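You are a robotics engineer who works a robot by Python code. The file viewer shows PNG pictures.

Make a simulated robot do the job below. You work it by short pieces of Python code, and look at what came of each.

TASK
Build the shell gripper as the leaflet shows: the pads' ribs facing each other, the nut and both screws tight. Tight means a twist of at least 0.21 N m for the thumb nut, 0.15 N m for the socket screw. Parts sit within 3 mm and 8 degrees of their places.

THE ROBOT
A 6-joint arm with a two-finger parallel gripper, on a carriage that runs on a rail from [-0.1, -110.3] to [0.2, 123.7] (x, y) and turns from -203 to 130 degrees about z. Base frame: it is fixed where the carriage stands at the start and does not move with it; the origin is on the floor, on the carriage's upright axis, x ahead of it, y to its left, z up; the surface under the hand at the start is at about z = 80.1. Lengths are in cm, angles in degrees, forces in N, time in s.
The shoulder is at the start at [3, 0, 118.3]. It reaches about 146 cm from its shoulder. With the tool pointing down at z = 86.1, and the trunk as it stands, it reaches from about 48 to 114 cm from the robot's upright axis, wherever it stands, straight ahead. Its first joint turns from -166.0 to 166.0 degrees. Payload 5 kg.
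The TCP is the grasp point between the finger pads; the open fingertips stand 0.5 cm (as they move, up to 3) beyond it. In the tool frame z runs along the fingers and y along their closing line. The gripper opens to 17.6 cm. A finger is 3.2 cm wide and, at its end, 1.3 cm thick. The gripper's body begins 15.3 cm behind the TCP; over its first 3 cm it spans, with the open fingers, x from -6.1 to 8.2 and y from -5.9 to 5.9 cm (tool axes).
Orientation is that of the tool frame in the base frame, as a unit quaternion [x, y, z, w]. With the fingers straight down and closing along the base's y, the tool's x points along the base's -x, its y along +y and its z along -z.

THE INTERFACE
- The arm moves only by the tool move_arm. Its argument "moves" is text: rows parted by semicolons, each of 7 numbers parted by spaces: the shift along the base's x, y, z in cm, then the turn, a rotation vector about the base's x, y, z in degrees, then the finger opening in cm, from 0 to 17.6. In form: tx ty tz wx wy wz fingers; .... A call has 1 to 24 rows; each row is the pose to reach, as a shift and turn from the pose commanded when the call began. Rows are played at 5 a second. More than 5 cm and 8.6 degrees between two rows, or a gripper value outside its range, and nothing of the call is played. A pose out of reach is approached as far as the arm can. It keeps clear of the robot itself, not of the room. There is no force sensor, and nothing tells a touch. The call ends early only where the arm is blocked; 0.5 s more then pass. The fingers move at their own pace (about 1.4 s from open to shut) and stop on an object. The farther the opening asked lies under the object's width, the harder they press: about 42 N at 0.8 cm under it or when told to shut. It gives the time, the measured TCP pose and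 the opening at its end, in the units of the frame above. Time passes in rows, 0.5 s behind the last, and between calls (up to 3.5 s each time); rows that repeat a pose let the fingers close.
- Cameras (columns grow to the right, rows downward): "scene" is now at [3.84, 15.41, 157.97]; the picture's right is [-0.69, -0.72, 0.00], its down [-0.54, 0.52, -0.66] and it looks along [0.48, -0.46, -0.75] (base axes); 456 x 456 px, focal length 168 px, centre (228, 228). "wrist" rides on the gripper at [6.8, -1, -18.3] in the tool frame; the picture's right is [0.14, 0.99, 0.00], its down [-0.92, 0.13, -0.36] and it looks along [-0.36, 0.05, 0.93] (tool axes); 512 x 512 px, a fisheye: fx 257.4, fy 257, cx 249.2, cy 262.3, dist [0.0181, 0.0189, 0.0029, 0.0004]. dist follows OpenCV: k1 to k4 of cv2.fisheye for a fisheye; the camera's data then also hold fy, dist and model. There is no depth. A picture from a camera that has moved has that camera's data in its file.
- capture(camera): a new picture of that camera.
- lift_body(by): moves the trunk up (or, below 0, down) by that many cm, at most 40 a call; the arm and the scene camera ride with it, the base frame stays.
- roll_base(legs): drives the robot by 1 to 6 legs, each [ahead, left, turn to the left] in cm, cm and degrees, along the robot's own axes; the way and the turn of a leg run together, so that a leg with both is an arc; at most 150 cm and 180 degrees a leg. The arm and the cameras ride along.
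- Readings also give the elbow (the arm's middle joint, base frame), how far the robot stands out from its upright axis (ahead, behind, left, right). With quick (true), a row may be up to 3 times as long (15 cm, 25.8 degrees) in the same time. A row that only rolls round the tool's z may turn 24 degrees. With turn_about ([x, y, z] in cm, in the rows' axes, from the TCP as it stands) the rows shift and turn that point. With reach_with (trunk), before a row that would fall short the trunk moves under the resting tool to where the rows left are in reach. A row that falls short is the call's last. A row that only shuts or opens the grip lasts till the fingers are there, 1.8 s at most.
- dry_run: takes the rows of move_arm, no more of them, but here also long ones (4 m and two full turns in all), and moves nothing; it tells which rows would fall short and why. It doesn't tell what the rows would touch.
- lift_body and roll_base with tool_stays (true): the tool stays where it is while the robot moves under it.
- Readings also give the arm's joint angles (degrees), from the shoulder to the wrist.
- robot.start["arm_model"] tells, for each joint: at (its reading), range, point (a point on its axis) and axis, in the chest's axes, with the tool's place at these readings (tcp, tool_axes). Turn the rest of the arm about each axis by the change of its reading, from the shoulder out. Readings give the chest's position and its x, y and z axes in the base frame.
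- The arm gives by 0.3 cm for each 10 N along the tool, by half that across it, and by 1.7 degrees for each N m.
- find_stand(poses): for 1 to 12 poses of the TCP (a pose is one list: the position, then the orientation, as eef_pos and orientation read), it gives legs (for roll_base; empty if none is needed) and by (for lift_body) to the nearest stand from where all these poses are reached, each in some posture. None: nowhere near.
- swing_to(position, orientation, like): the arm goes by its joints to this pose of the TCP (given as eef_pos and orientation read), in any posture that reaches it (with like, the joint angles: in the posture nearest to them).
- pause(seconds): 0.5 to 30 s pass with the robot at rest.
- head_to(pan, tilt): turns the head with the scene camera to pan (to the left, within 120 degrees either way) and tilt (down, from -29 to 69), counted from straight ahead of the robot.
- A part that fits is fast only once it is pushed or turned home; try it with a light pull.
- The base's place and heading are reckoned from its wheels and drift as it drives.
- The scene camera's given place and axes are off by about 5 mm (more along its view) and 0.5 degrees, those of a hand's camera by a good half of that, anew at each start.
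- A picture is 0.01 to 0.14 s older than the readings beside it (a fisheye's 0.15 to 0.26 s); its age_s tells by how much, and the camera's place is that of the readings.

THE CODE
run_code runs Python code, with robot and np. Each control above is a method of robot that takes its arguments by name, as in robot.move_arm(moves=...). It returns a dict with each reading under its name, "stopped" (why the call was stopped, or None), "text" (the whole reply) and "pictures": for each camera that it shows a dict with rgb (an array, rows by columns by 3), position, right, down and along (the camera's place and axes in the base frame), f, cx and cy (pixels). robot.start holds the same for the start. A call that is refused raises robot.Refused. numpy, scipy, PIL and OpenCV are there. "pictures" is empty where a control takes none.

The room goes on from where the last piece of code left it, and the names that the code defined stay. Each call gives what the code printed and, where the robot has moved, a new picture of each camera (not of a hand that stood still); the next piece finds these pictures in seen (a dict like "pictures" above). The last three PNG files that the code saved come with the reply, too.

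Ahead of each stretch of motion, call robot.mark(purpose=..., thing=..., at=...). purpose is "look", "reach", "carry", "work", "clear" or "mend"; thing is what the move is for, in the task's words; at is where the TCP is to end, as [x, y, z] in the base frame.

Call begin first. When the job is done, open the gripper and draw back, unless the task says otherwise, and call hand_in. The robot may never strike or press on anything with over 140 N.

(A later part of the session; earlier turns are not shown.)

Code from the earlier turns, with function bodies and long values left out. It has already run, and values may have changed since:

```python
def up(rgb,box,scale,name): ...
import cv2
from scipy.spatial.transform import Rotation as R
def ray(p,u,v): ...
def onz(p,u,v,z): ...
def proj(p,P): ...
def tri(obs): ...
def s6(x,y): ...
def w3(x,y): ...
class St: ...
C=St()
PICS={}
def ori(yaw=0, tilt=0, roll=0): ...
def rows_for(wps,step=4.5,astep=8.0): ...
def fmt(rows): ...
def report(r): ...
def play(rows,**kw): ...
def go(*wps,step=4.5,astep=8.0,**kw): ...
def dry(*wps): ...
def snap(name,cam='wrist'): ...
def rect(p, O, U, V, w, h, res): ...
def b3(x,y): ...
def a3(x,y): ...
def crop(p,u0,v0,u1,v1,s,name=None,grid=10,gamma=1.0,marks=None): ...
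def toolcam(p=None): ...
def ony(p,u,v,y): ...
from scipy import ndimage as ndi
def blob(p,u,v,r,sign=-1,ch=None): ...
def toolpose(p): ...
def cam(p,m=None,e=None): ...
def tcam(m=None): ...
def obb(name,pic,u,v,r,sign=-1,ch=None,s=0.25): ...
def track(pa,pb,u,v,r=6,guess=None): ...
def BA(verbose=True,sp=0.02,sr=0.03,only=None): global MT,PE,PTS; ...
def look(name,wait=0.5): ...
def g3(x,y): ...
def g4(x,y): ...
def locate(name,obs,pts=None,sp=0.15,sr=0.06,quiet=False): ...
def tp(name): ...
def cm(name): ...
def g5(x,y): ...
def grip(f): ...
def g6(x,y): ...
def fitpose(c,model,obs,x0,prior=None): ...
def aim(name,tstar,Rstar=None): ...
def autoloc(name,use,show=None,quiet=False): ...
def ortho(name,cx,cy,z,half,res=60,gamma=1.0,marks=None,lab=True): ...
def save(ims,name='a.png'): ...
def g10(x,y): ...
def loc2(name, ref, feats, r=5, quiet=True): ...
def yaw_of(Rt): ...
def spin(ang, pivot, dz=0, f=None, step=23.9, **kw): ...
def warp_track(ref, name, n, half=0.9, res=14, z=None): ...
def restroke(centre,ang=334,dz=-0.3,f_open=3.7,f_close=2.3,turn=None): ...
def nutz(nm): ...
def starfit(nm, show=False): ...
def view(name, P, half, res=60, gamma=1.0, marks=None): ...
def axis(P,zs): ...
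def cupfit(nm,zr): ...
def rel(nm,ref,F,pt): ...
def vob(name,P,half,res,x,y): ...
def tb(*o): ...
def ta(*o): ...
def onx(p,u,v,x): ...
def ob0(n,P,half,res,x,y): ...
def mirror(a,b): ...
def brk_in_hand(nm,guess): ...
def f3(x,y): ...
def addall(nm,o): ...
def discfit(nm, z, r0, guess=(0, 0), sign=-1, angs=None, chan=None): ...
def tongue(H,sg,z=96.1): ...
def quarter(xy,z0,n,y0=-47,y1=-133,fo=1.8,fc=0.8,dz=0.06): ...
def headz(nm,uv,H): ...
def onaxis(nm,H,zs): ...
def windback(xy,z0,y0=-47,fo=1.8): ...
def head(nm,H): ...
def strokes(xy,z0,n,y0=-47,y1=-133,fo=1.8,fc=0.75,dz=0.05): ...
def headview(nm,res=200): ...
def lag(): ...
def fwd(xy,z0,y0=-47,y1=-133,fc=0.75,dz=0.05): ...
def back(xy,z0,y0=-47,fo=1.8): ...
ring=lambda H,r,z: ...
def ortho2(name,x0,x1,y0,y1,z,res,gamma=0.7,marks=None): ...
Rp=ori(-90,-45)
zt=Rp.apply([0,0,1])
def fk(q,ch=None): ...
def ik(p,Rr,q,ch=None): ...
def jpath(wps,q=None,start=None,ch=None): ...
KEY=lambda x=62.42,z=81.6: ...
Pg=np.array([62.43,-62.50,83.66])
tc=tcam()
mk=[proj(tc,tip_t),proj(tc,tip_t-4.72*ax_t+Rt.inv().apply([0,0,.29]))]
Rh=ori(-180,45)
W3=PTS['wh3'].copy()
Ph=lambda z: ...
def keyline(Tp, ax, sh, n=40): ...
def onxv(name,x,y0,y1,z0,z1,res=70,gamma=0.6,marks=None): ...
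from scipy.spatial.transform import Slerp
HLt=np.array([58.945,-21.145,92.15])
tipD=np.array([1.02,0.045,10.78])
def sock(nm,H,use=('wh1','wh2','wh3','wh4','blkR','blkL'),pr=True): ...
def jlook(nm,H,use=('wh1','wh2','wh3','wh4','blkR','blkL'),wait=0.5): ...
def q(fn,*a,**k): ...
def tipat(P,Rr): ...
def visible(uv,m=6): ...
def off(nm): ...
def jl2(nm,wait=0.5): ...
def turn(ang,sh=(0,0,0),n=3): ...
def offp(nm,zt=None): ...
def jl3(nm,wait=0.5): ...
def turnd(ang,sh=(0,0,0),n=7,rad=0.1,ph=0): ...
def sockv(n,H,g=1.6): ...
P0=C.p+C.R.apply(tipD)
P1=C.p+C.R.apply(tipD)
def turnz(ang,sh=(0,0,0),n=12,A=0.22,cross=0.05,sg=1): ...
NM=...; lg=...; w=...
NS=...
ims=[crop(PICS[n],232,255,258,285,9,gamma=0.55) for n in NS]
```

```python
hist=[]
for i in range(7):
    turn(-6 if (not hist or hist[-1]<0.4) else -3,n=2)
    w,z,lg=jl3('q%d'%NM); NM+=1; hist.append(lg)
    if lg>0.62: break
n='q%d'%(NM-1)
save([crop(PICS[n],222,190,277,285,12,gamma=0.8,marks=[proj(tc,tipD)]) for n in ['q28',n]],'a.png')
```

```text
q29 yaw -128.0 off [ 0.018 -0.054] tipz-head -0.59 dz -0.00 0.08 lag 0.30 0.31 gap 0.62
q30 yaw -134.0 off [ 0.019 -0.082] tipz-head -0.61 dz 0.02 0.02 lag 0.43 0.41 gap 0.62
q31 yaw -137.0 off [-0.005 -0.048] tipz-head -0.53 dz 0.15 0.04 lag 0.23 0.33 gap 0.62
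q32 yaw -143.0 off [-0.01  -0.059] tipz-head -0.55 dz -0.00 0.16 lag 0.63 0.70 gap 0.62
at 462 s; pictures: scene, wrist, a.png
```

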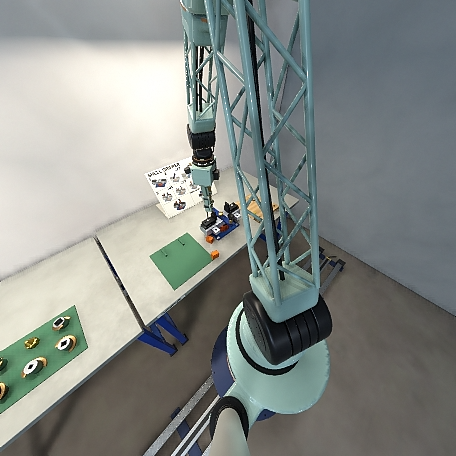

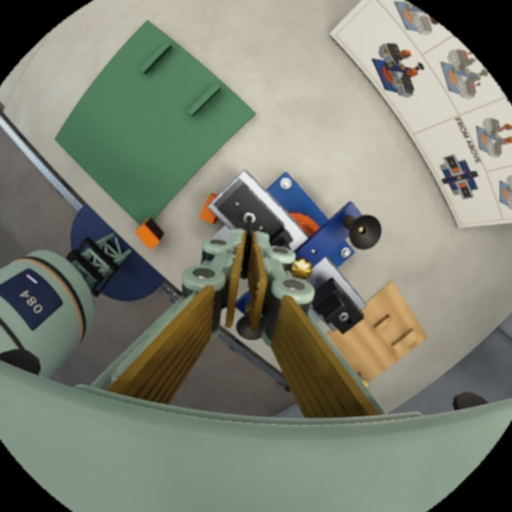

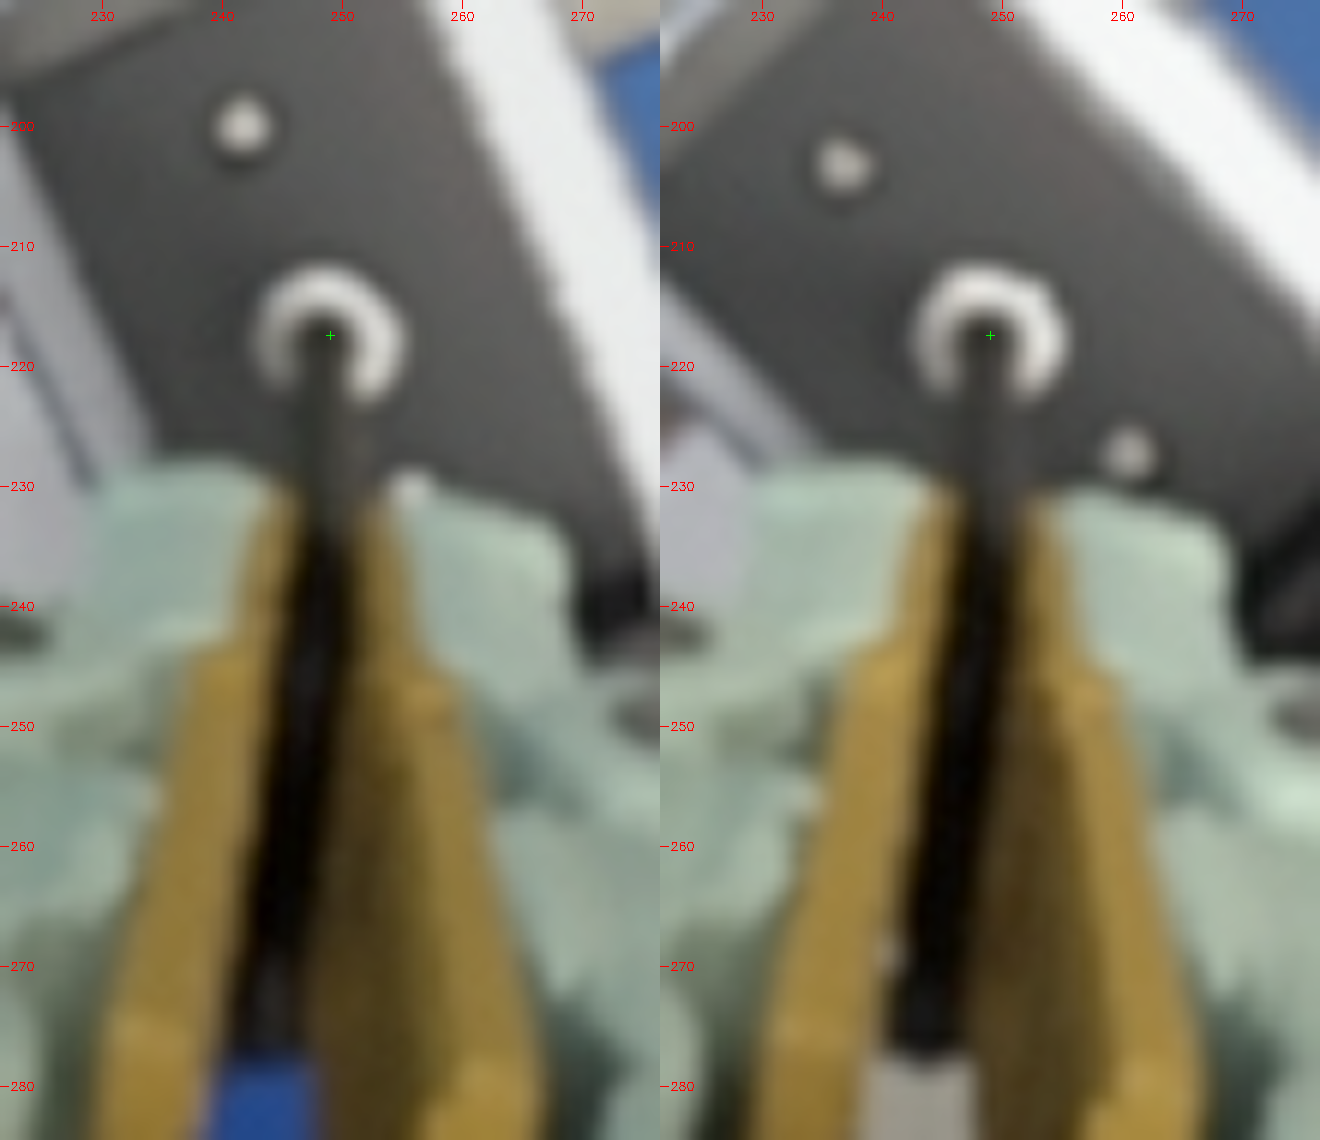

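```python
for i in range(6):
    turn(-5,n=2)
    w,z,lg=jl3('q%d'%NM); NM+=1; hist.append(lg)
    if min(hist[-2:])>0.55: break
n='q%d'%(NM-1)
save([crop(PICS[n],222,190,277,285,12,gamma=0.8,marks=[proj(tc,tipD)]) for n in ['m8',n]],'a.png')
```

```text
q33 yaw -148.0 off [-0.03  -0.035] tipz-head -0.51 dz 0.07 0.17 lag 0.55 0.63 gap 0.62
at 463 s; pictures: scene, wrist, a.png
```

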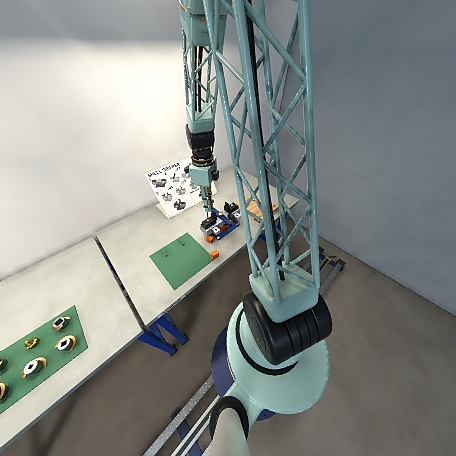

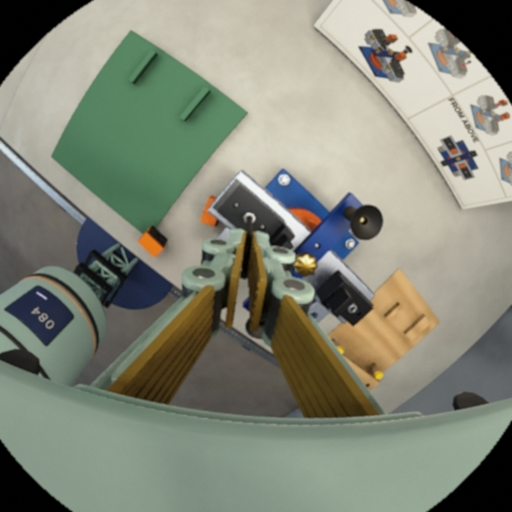

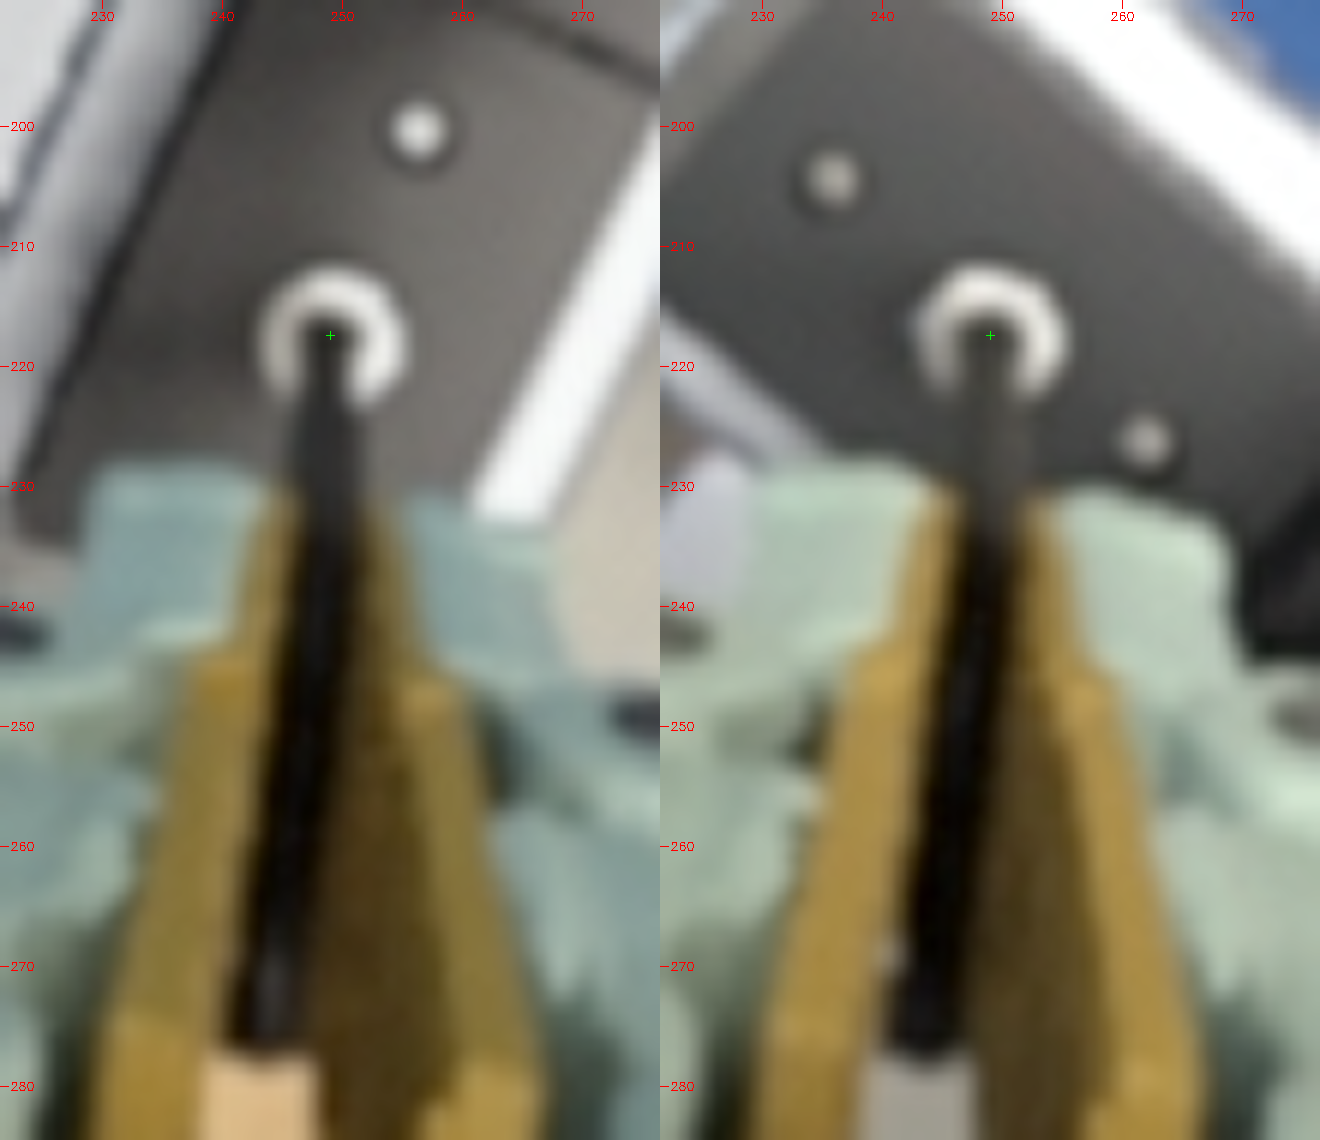

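```python
Rv=ori(-90); robot.mark(purpose='carry',thing='hex key',at=tipat([W3[0],W3[1],80.25],Rv).tolist())
P0=C.p+C.R.apply(tipD); Ru=ori(-146)
go((tipat(P0,Ru),Ru),(tipat(P0+[0,0,.5],Ru),),(tipat(P0+[0,0,1.6],Ru),),(tipat(HLt+[-0.2,-0.2,4.6],ori(-140)),ori(-140)),(tipat(HLt+[-2,-3.5,5.8],ori(-132)),ori(-132)),
   (tipat([52.5,-37,97.3],ori(-112)),ori(-112)),(tipat([46.6,-56,88.5],ori(-92)),ori(-92)),(tipat([W3[0],W3[1]-0.1,85.2],Rv),Rv),(tipat([W3[0],W3[1]-0.1,83.1],Rv),None,None,1.2))
look('r0'); t,Rt,o=autoloc('r0',['wh4','blkR']); print('tip',t+Rt.apply(tipD),'hole',W3)
save([crop(PICS[n],222,190,277,285,12,gamma=1.0,marks=[proj(tc,tipD),proj(cm(n),W3)]) for n in ['k12','r0']],'a.png')
```

```text
t 467.1 pos [46.2, -58.99, 94.09] err [-0.173 -0.104  0.21 ] rot err [-0.     0.162 -0.081] gap 0.62 J [53.7, 39.9, 0.0, 109.1, -0.1, 31.0, 36.5] stopped None
r0 tool [ 46.167 -58.947  93.885] -cmd [-0.206 -0.061  0.005] read-tool [ 0.053 -0.043  0.215] rot [-0.047  0.051 -0.138] gap 0.62 J [53.7, 39.9, 0.0, 109.1, -0.2, 31.0, 36.5]
r0 e [ 0.101  0.07   0.033  0.003 -0.004  0.001] tool [ 46.268 -58.878  93.917] res {'wh4': [0.1, 0.0], 'blkR': [-0.0, -0.0]}
tip [ 46.307 -57.866  83.137] hole [ 46.418 -57.766  82.332]
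at 468 s; pictures: scene, wrist, a.png
```

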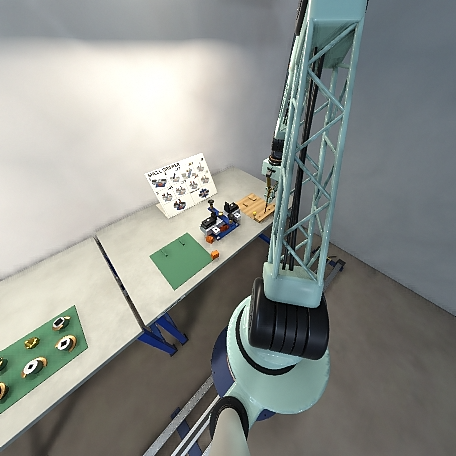

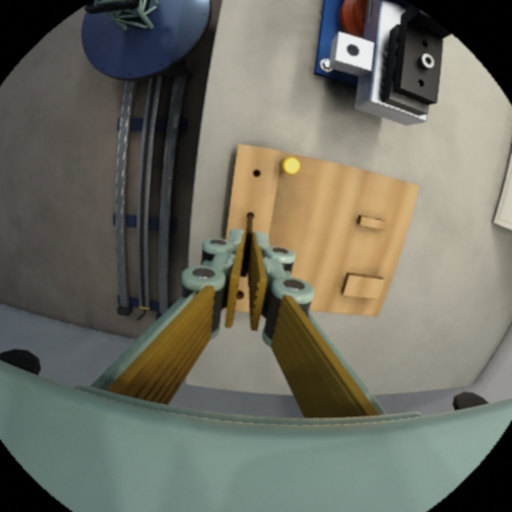

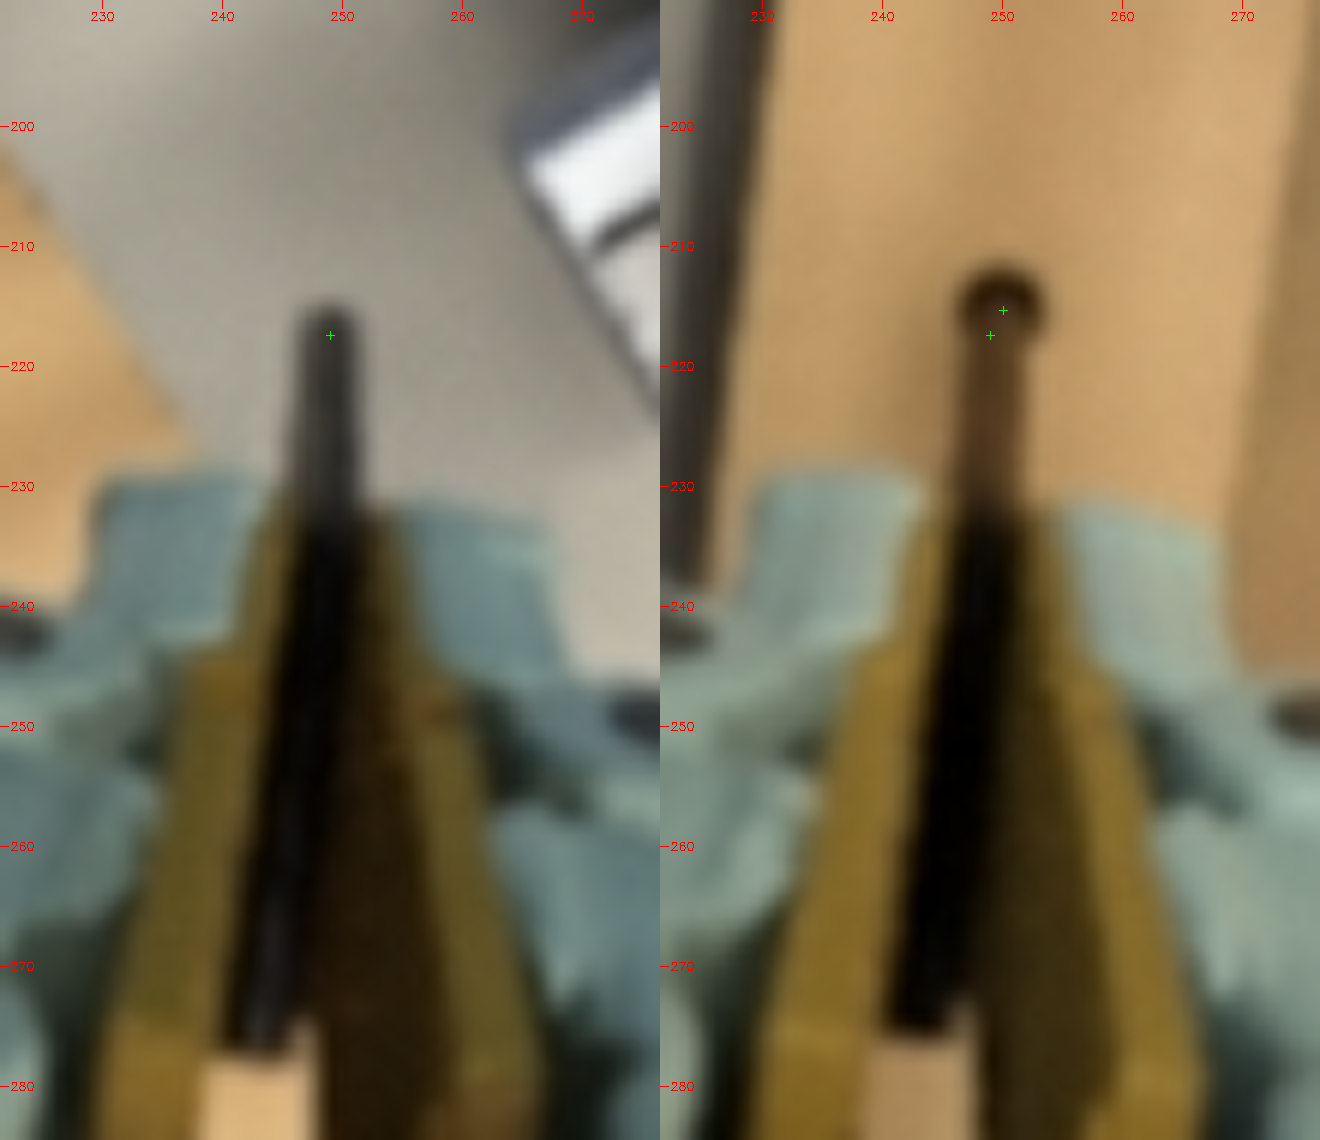

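```python
tipD=np.array([1.02,0.045,11.05])
b=C.p+[0.08,0.08,0]
go((b+[0,0,-0.3],),(b+[0,0,-1.0],),(b+[0,0,-2.55],None,None,0.8))
look('r1'); t,Rt,o=autoloc('r1',['wh4','blkR']); print('tip',t+Rt.apply(tipD),'true-cmd',t-C.p)
save([crop(PICS[n],222,190,277,285,12,gamma=1.0,marks=[proj(tc,tipD),proj(cm(n),W3)]) for n in ['r0','r1']],'a.png')
```

```text
t 468.6 pos [46.33, -59.02, 91.47] err [-0.123 -0.214  0.14 ] rot err [-0.     0.162 -0.081] gap 0.62 J [53.6, 41.7, 0.0, 109.4, -0.2, 28.9, 36.6] stopped None
r1 tool [ 46.398 -58.847  91.466] -cmd [-0.055 -0.041  0.136] read-tool [-0.078 -0.153  0.034] rot [ 0.016  0.125 -0.102] gap 0.62 J [53.6, 41.7, 0.0, 109.5, -0.2, 28.8, 36.6]
r1 e [ 0.006  0.043 -0.046 -0.002 -0.002  0.008] tool [ 46.404 -58.803  91.42 ] res {'wh4': [0.1, 0.0], 'blkR': [-0.1, -0.0]}
tip [ 46.427 -57.781  80.37 ] true-cmd [-0.049  0.003  0.09 ]
at 469 s; pictures: scene, wrist, a.png
```

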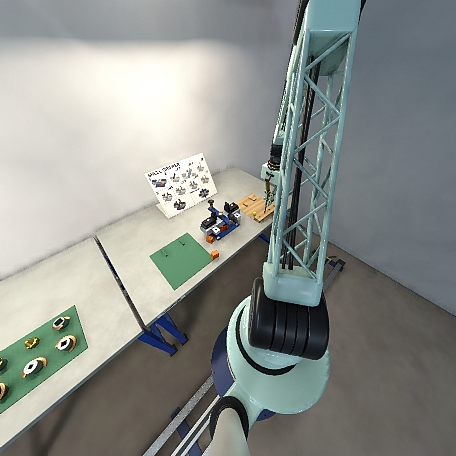

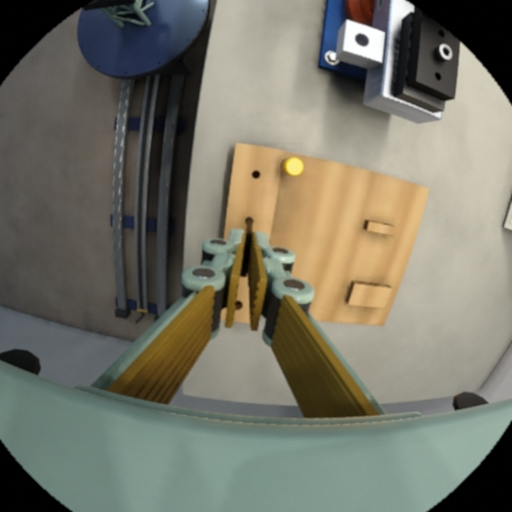

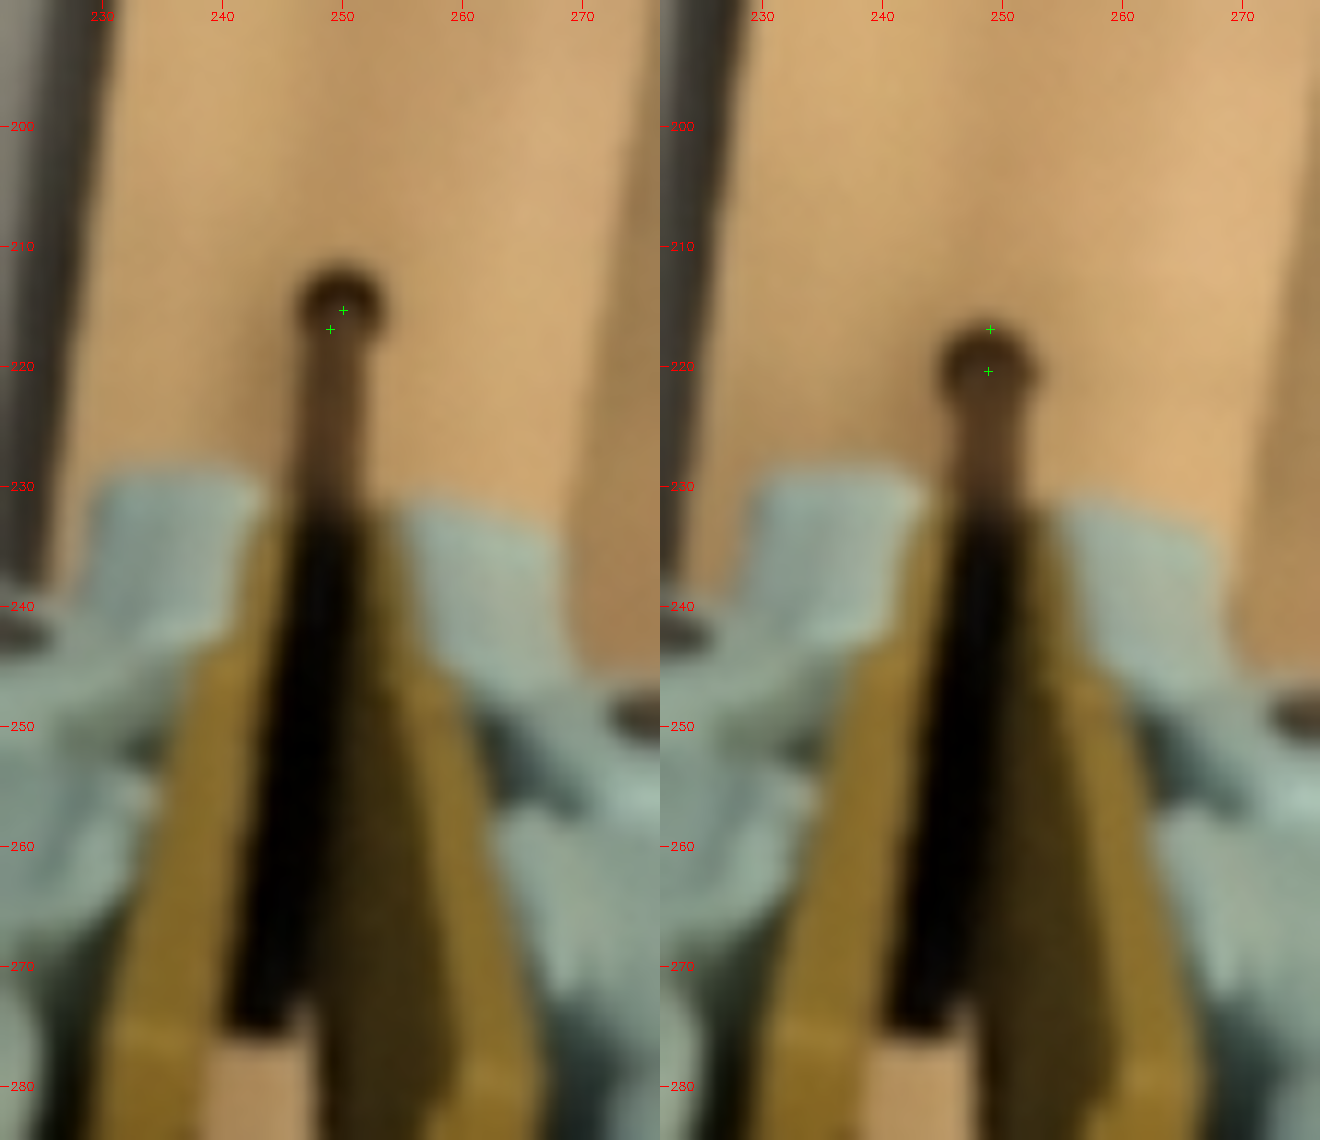

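```python
robot.mark(purpose='clear',thing='hex key',at=(C.p+[0,0,3]).tolist())
go((None,None,1.2),(None,None,2.4),(C.p+[0,0,0.6],None,2.6),(C.p+[0,0,3.0],None,3.0,1.5))
look('r2'); t,Rt,o=autoloc('r2',['wh4','blkR','wh1'])
KL=keyline([46.42,-57.52,80.05],np.array([0,-.158,.987]),np.array([0,-.987,-.158]))
save([crop(PICS['r2'],215,200,285,300,10,gamma=0.8,marks=proj(cm('r2'),KL))],'a.png')
```

```text
t 471.1 pos [46.33, -58.93, 94.34] err [-0.123 -0.124  0.01 ] rot err [-0.081  0.081 -0.081] gap 2.97 J [53.6, 39.5, 0.0, 109.2, -0.2, 31.2, 36.6] stopped None
r2 tool [ 46.379 -58.881  94.457] -cmd [-0.074 -0.075  0.127] read-tool [-0.049 -0.059 -0.107] rot [ 0.032 -0.023 -0.074] gap 3.04 J [53.6, 39.5, 0.0, 109.1, -0.2, 31.3, 36.6]
r2 e [-0.012  0.078 -0.124 -0.     0.002 -0.011] tool [ 46.367 -58.803  94.332] res {'wh4': [0.1, -0.1], 'blkR': [-0.0, 0.1], 'wh1': [-0.1, -0.0]}
at 472 s; pictures: scene, wrist, a.png
```

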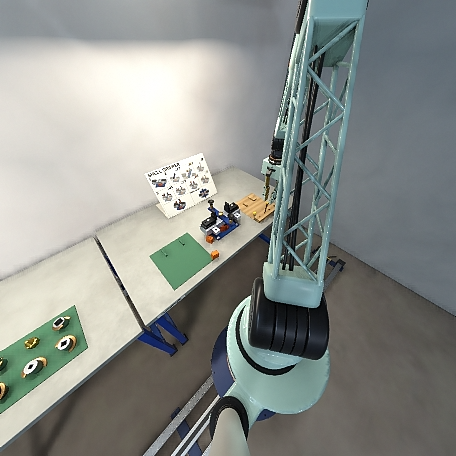

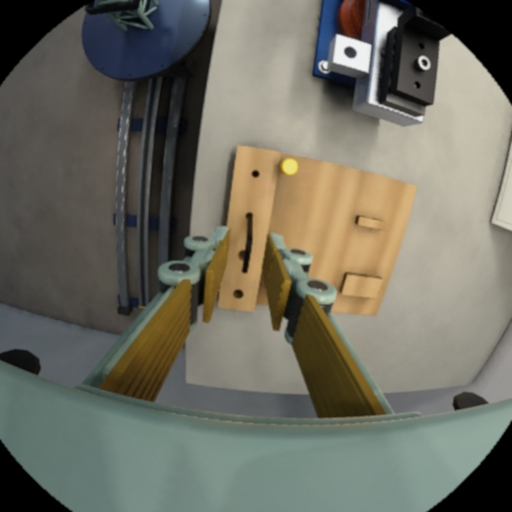

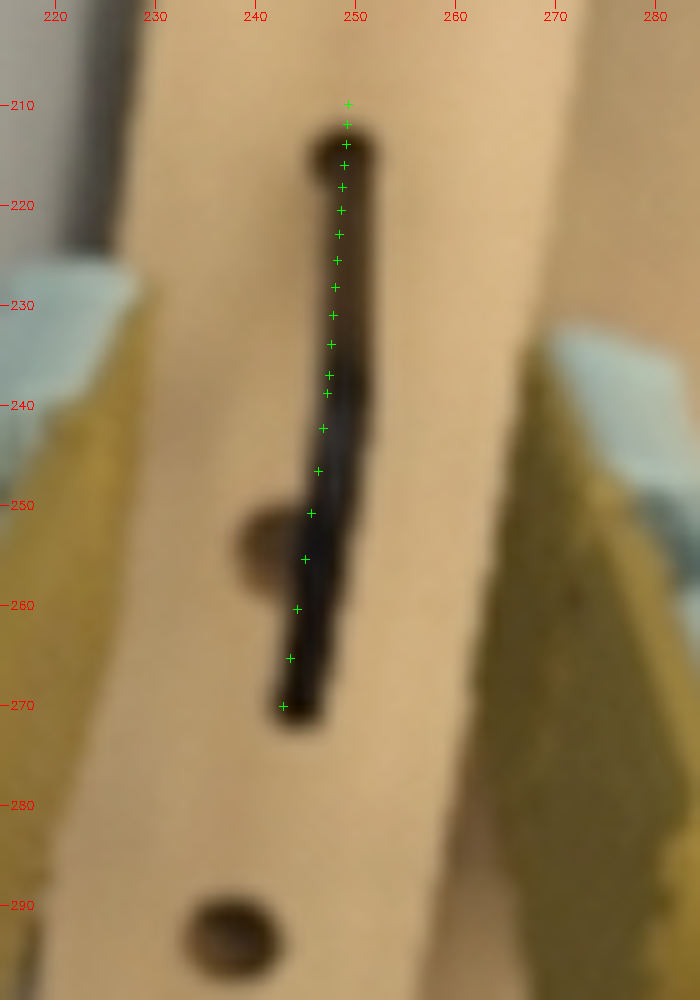

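```python
a=np.array([0.02,-0.162,0.987]); a/=np.linalg.norm(a); Tk=np.array([46.39,-57.52,80.05])
Ra=R.from_rotvec(np.cross([0,0,1],a)/np.linalg.norm(np.cross([0,0,1],a))*np.arccos(a[2]))
Rh2=Ra*Rh; tip_t=np.array([3.453,0,6.165]); Pk=Tk-Rh2.apply(tip_t); z2=Rh2.apply([0,0,1]); print(Pk)
sl=Slerp([0,1],R.concatenate([C.R,Rh2]))
W=[([51.0,-58.9,94.6],sl(0.65),3.0),(Pk-4.4*z2,Rh2,2.6),(Pk,None,2.2,1.6)]
jpath(W)
robot.mark(purpose='reach',thing='hex key',at=Pk.tolist())
go(*W[:2])
look('r3'); t,Rt,o=autoloc('r3',['wh1','wh2','wh4'])
KL=keyline(Tk,a,np.array([0,-.987,-.162]))
save([view('r3',W3+[0,0,4],6,66.7,0.6,marks=KL),cv2.resize(PICS['r3']['rgb'],(800,800),interpolation=cv2.INTER_CUBIC)],'a.png')
```

```text
[ 48.443 -58.618  86.721]
[ 41  51  89 -26  65 120] travel [13 11 20 26 34 83] minJ5 31  
[ 41  64  72 -23  86 146] travel [ 1 13 17  3 21 26] minJ5 65  
[ 42  64  77 -24  82 147] travel [1 0 5 1 5 1] minJ5 82  
t 474.7 pos [51.56, -59.13, 89.47] err [-0.056 -0.013 -0.259] rot err [-0.009 -0.327 -0.034] gap 2.63 J [41.0, 63.5, 0.0, 72.6, -22.7, 86.2, 145.6] stopped None
r3 tool [ 51.468 -59.137  89.606] -cmd [-0.148 -0.02  -0.123] read-tool [ 0.072 -0.003 -0.106] rot [-0.048 -0.302 -0.007] gap 2.63 J [41.0, 63.4, 0.0, 72.6, -22.7, 86.1, 145.5]
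r3 e [ 0.1    0.043 -0.017 -0.009 -0.002 -0.007] tool [ 51.569 -59.094  89.589] res {'wh1': [0.0, 0.1], 'wh2': [0.0, 0.0], 'wh4': [-0.0, -0.2]}
at 475 s; pictures: scene, wrist, a.png
```

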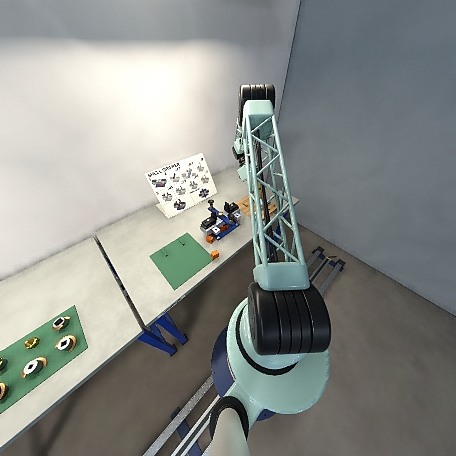

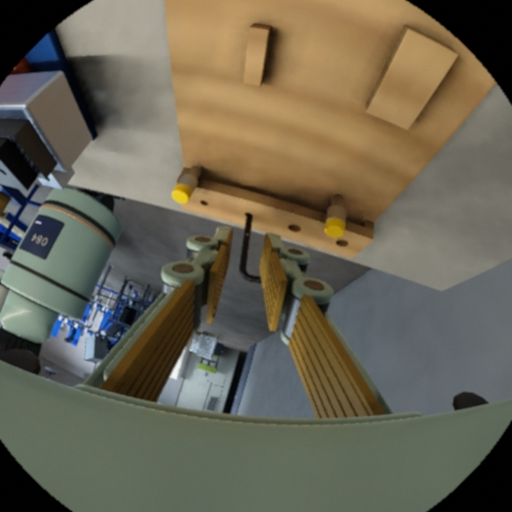

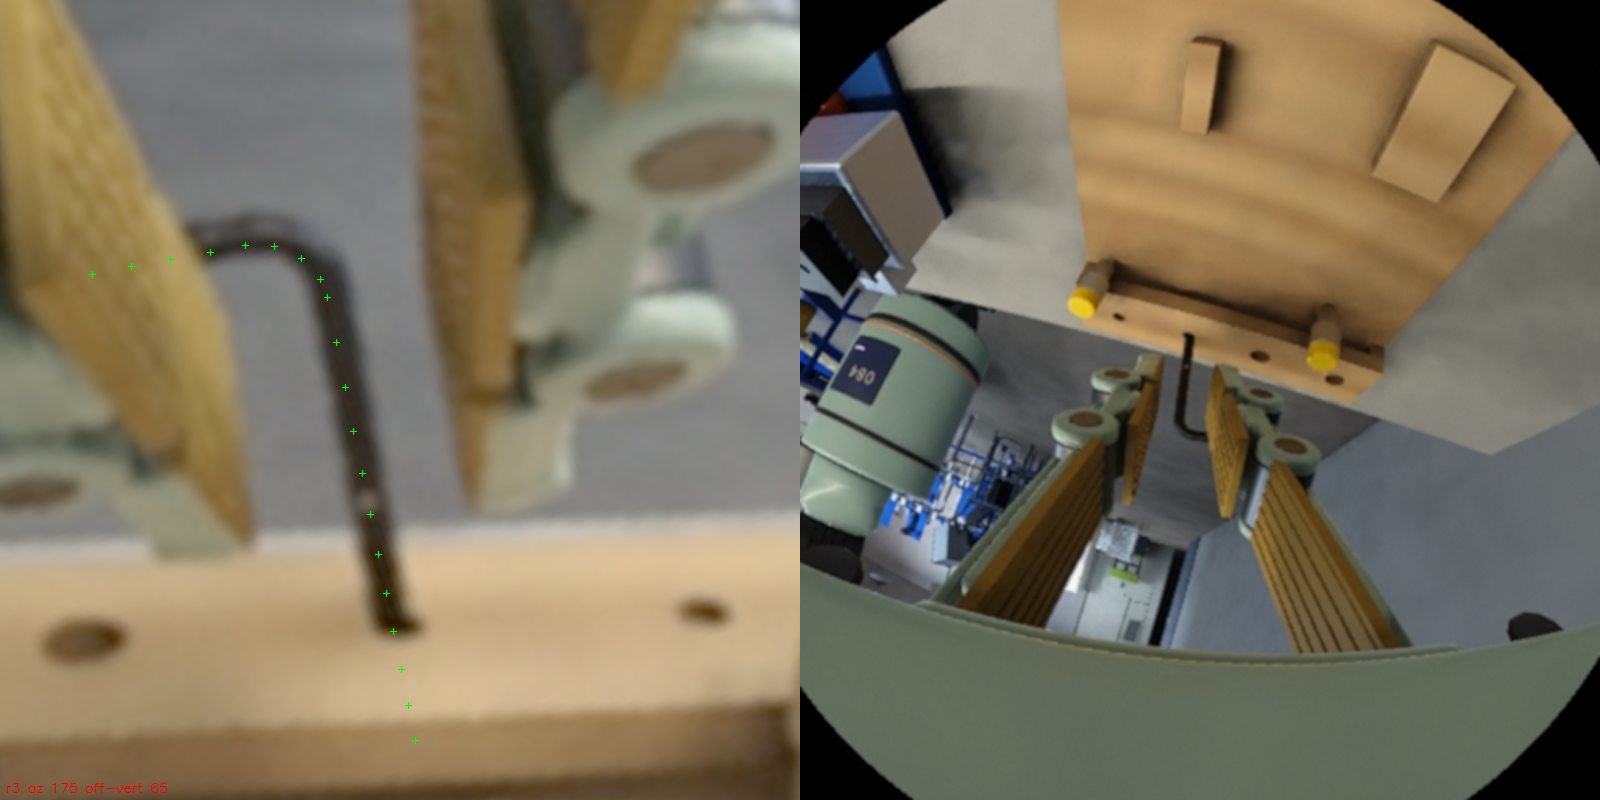

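```python
go((Pk+[0.03,0,0.08],None,2.0,1.6),(None,None,0.0))
look('r4'); t,Rt,o=autoloc('r4',['wh1','wh2','wh4'])
print('tip in tool',Rt.inv().apply(Tk-t),'axis',Rt.inv().apply(-a))
save([crop(PICS[n],215,190,285,300,9,gamma=0.55,marks=[proj(tc,tip_t),mk[1]]) for n in ['k6','r4']],'a.png')
```

```text
t 476.9 pos [48.35, -58.57, 86.84] err [-0.123  0.048  0.039] rot err [ 0.094  0.037 -0.049] gap 0.72 J [42.0, 63.6, 0.0, 77.2, -23.7, 81.8, 146.8] stopped None
r4 tool [ 48.48  -58.673  86.724] -cmd [ 0.006 -0.055 -0.078] read-tool [-0.12   0.103  0.116] rot [-0.09  -0.02  -0.037] gap 0.72 J [41.9, 63.6, 0.0, 77.2, -23.7, 81.8, 146.8]
r4 e [-0.025  0.058  0.005 -0.007  0.    -0.003] tool [ 48.455 -58.615  86.728] res {'wh1': [0.0, 0.1], 'wh2': [-0.1, -0.0], 'wh4': [0.1, -0.1]}
tip in tool [ 3.446 -0.006  6.179] axis [ 0.707 -0.002  0.707]
at 477 s; pictures: scene, wrist, a.png
```

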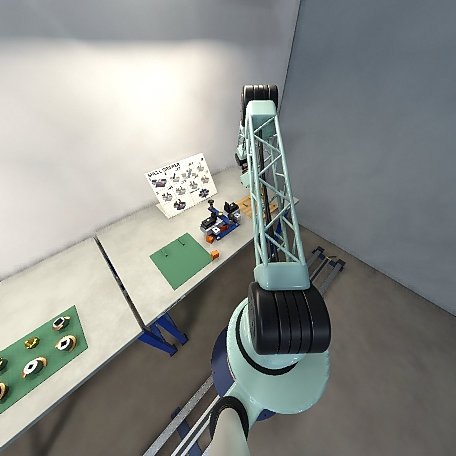

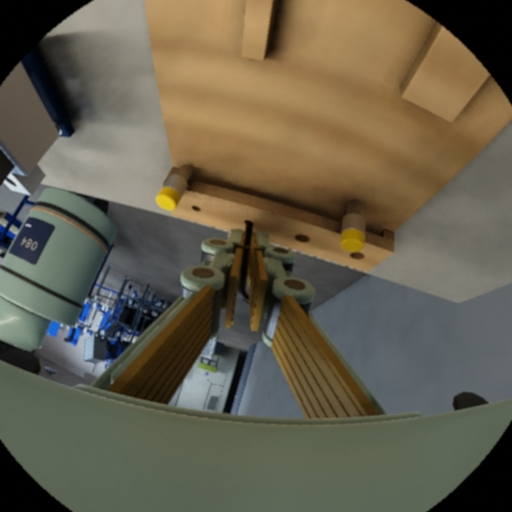

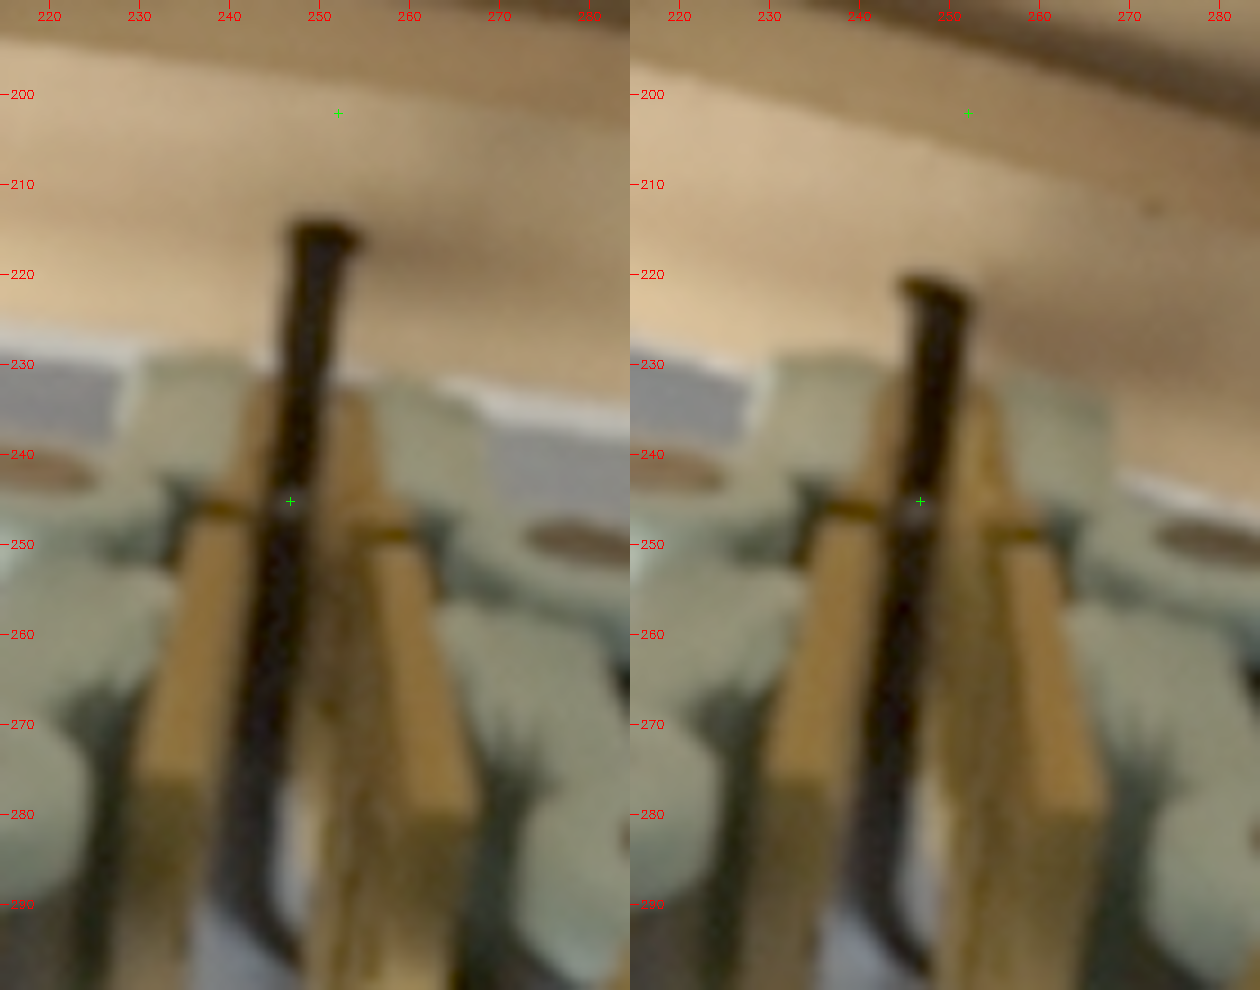

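```python
robot.mark(purpose='carry',thing='hex key',at=Pg.tolist())
W=[(C.p+3.0*a,None,None,1.5),(C.p+5.8*a,None,None,2.9),(Pg+[0,0,4.5],Rp),(Pg+[0,0,0.9],None,None,1.8)]
jpath(W); go(*W)
look('r5'); t,Rt,o=autoloc('r5',['wh1','wh2','wh3','wh4'])
print('tip',t+Rt.apply(tip_t),'true-cmd',t-C.p)
save([crop(PICS[n],215,190,285,310,8,gamma=0.7,marks=[proj(tc,tip_t),mk[1]]) for n in ['k2','r5']],'a.png')
```

```text
[ 42  62  77 -24  84 146] travel [0 2 0 0 2 1] minJ5 82  
[ 42  60  76 -24  85 145] travel [0 2 0 0 2 1] minJ5 84  
[55 72 52 24 95 28] travel [ 13  19  29  48  39 117] minJ5 70  
[55 74 51 24 94 28] travel [0 2 1 0 1 1] minJ5 94  
t 481.9 pos [62.28, -62.44, 84.6] err [-0.15  0.06  0.04] rot err [ 0.078 -0.15  -0.062] gap 0.72 J [55.4, 74.0, 0.0, 51.8, 23.9, 93.5, 27.3] stopped None
r5 tool [ 62.327 -62.394  84.578] -cmd [-0.103  0.106  0.018] read-tool [-0.037 -0.036  0.052] rot [-0.078 -0.118 -0.007] gap 0.72 J [55.4, 73.8, 0.0, 52.0, 23.7, 93.2, 27.4]
r5 e [-0.051  0.086  0.036 -0.005  0.002 -0.009] tool [ 62.277 -62.308  84.615] res {'wh1': [-0.1, -0.0], 'wh2': [0.0, 0.0], 'wh3': [0.0, -0.1], 'wh4': [0.0, 0.1]}
tip [ 62.283 -55.51   82.687] true-cmd [-0.153  0.192  0.055]
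at 482 s; pictures: scene, wrist, a.png
```

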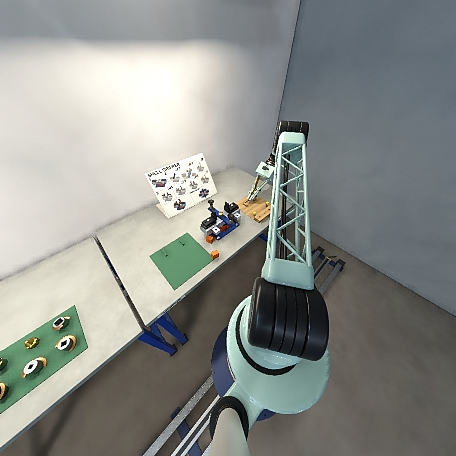

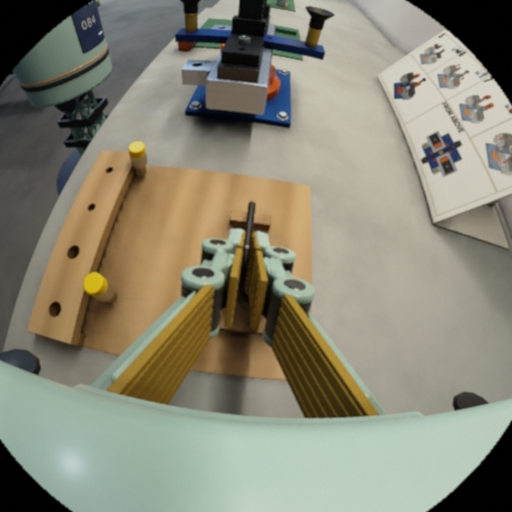

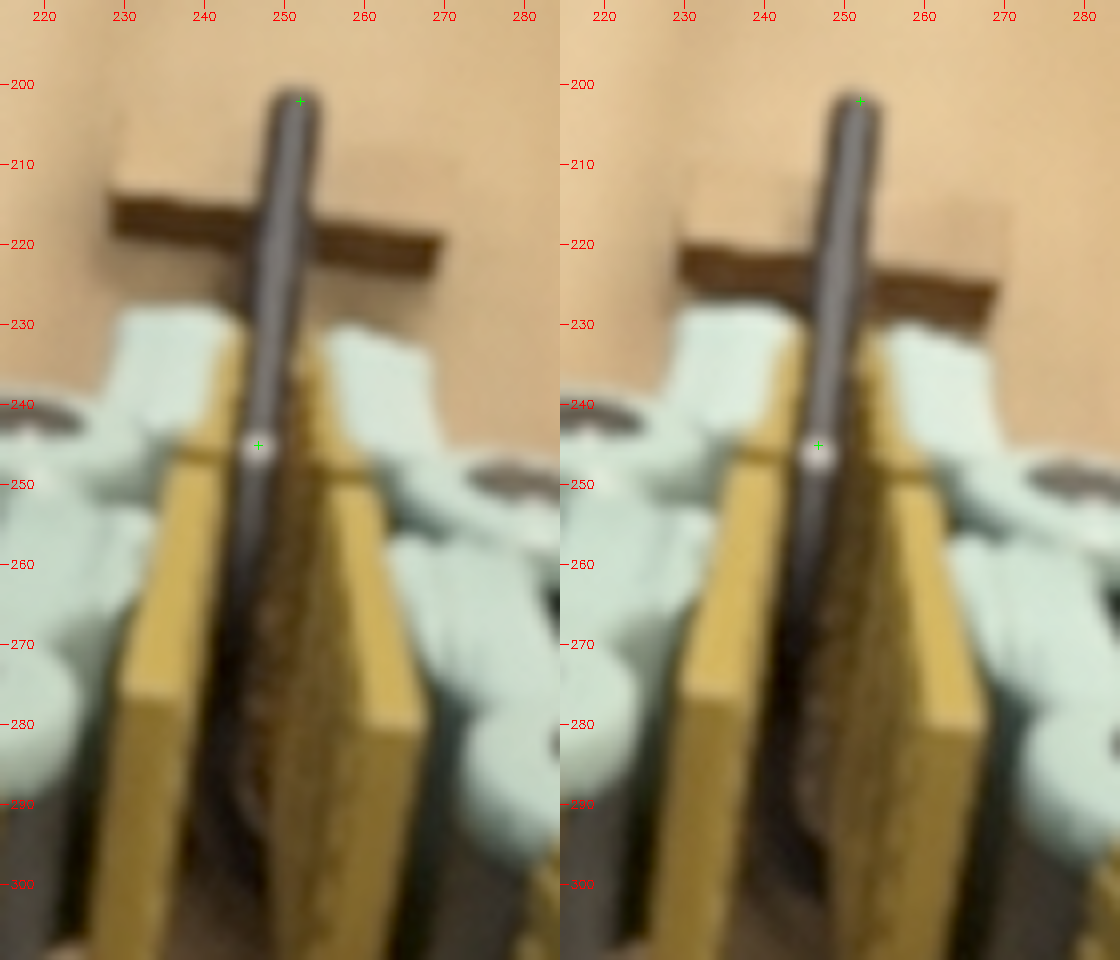

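```python
go((Pg+[0.08,0,0.0],None,None,0.5))
robot.mark(purpose='clear',thing='hex key',at=(Pg-4.5*zt).tolist())
go((None,None,1.2),(None,None,2.0),(Pg+[0.08,0,0]-4.5*zt,None,2.8,2.3))
look('r6'); t,Rt,o=autoloc('r6',['wh1','wh2','wh3','wh4'])
save([view(n,[62.4,-60,81.6],8,40,0.8,marks=KEY()) for n in ['k0','r6']],'a.png')
```

```text
t 483.1 pos [62.52, -62.53, 83.75] err [ 0.01 -0.03  0.09] rot err [ 0.078 -0.15  -0.062] gap 0.72 J [55.3, 74.6, 0.0, 51.2, 23.8, 93.3, 27.4] stopped None
t 485.2 pos [62.24, -65.73, 86.83] err [-0.27  -0.048 -0.012] rot err [-0.178 -0.106  0.044] gap 2.82 J [56.4, 75.7, 0.0, 44.1, 23.3, 98.9, 29.0] stopped None
r6 tool [ 62.498 -65.616  86.781] -cmd [-0.012  0.066 -0.061] read-tool [-0.258 -0.114  0.069] rot [-0.053 -0.084 -0.017] gap 2.82 J [56.4, 75.8, 0.0, 44.0, 23.4, 99.1, 29.0]
r6 e [-0.215  0.019  0.007 -0.008  0.002 -0.004] tool [ 62.284 -65.597  86.788] res {'wh1': [-0.1, -0.1], 'wh2': [-0.0, 0.0], 'wh3': [-0.0, -0.1], 'wh4': [0.0, 0.2]}
at 486 s; pictures: scene, wrist, a.png
```

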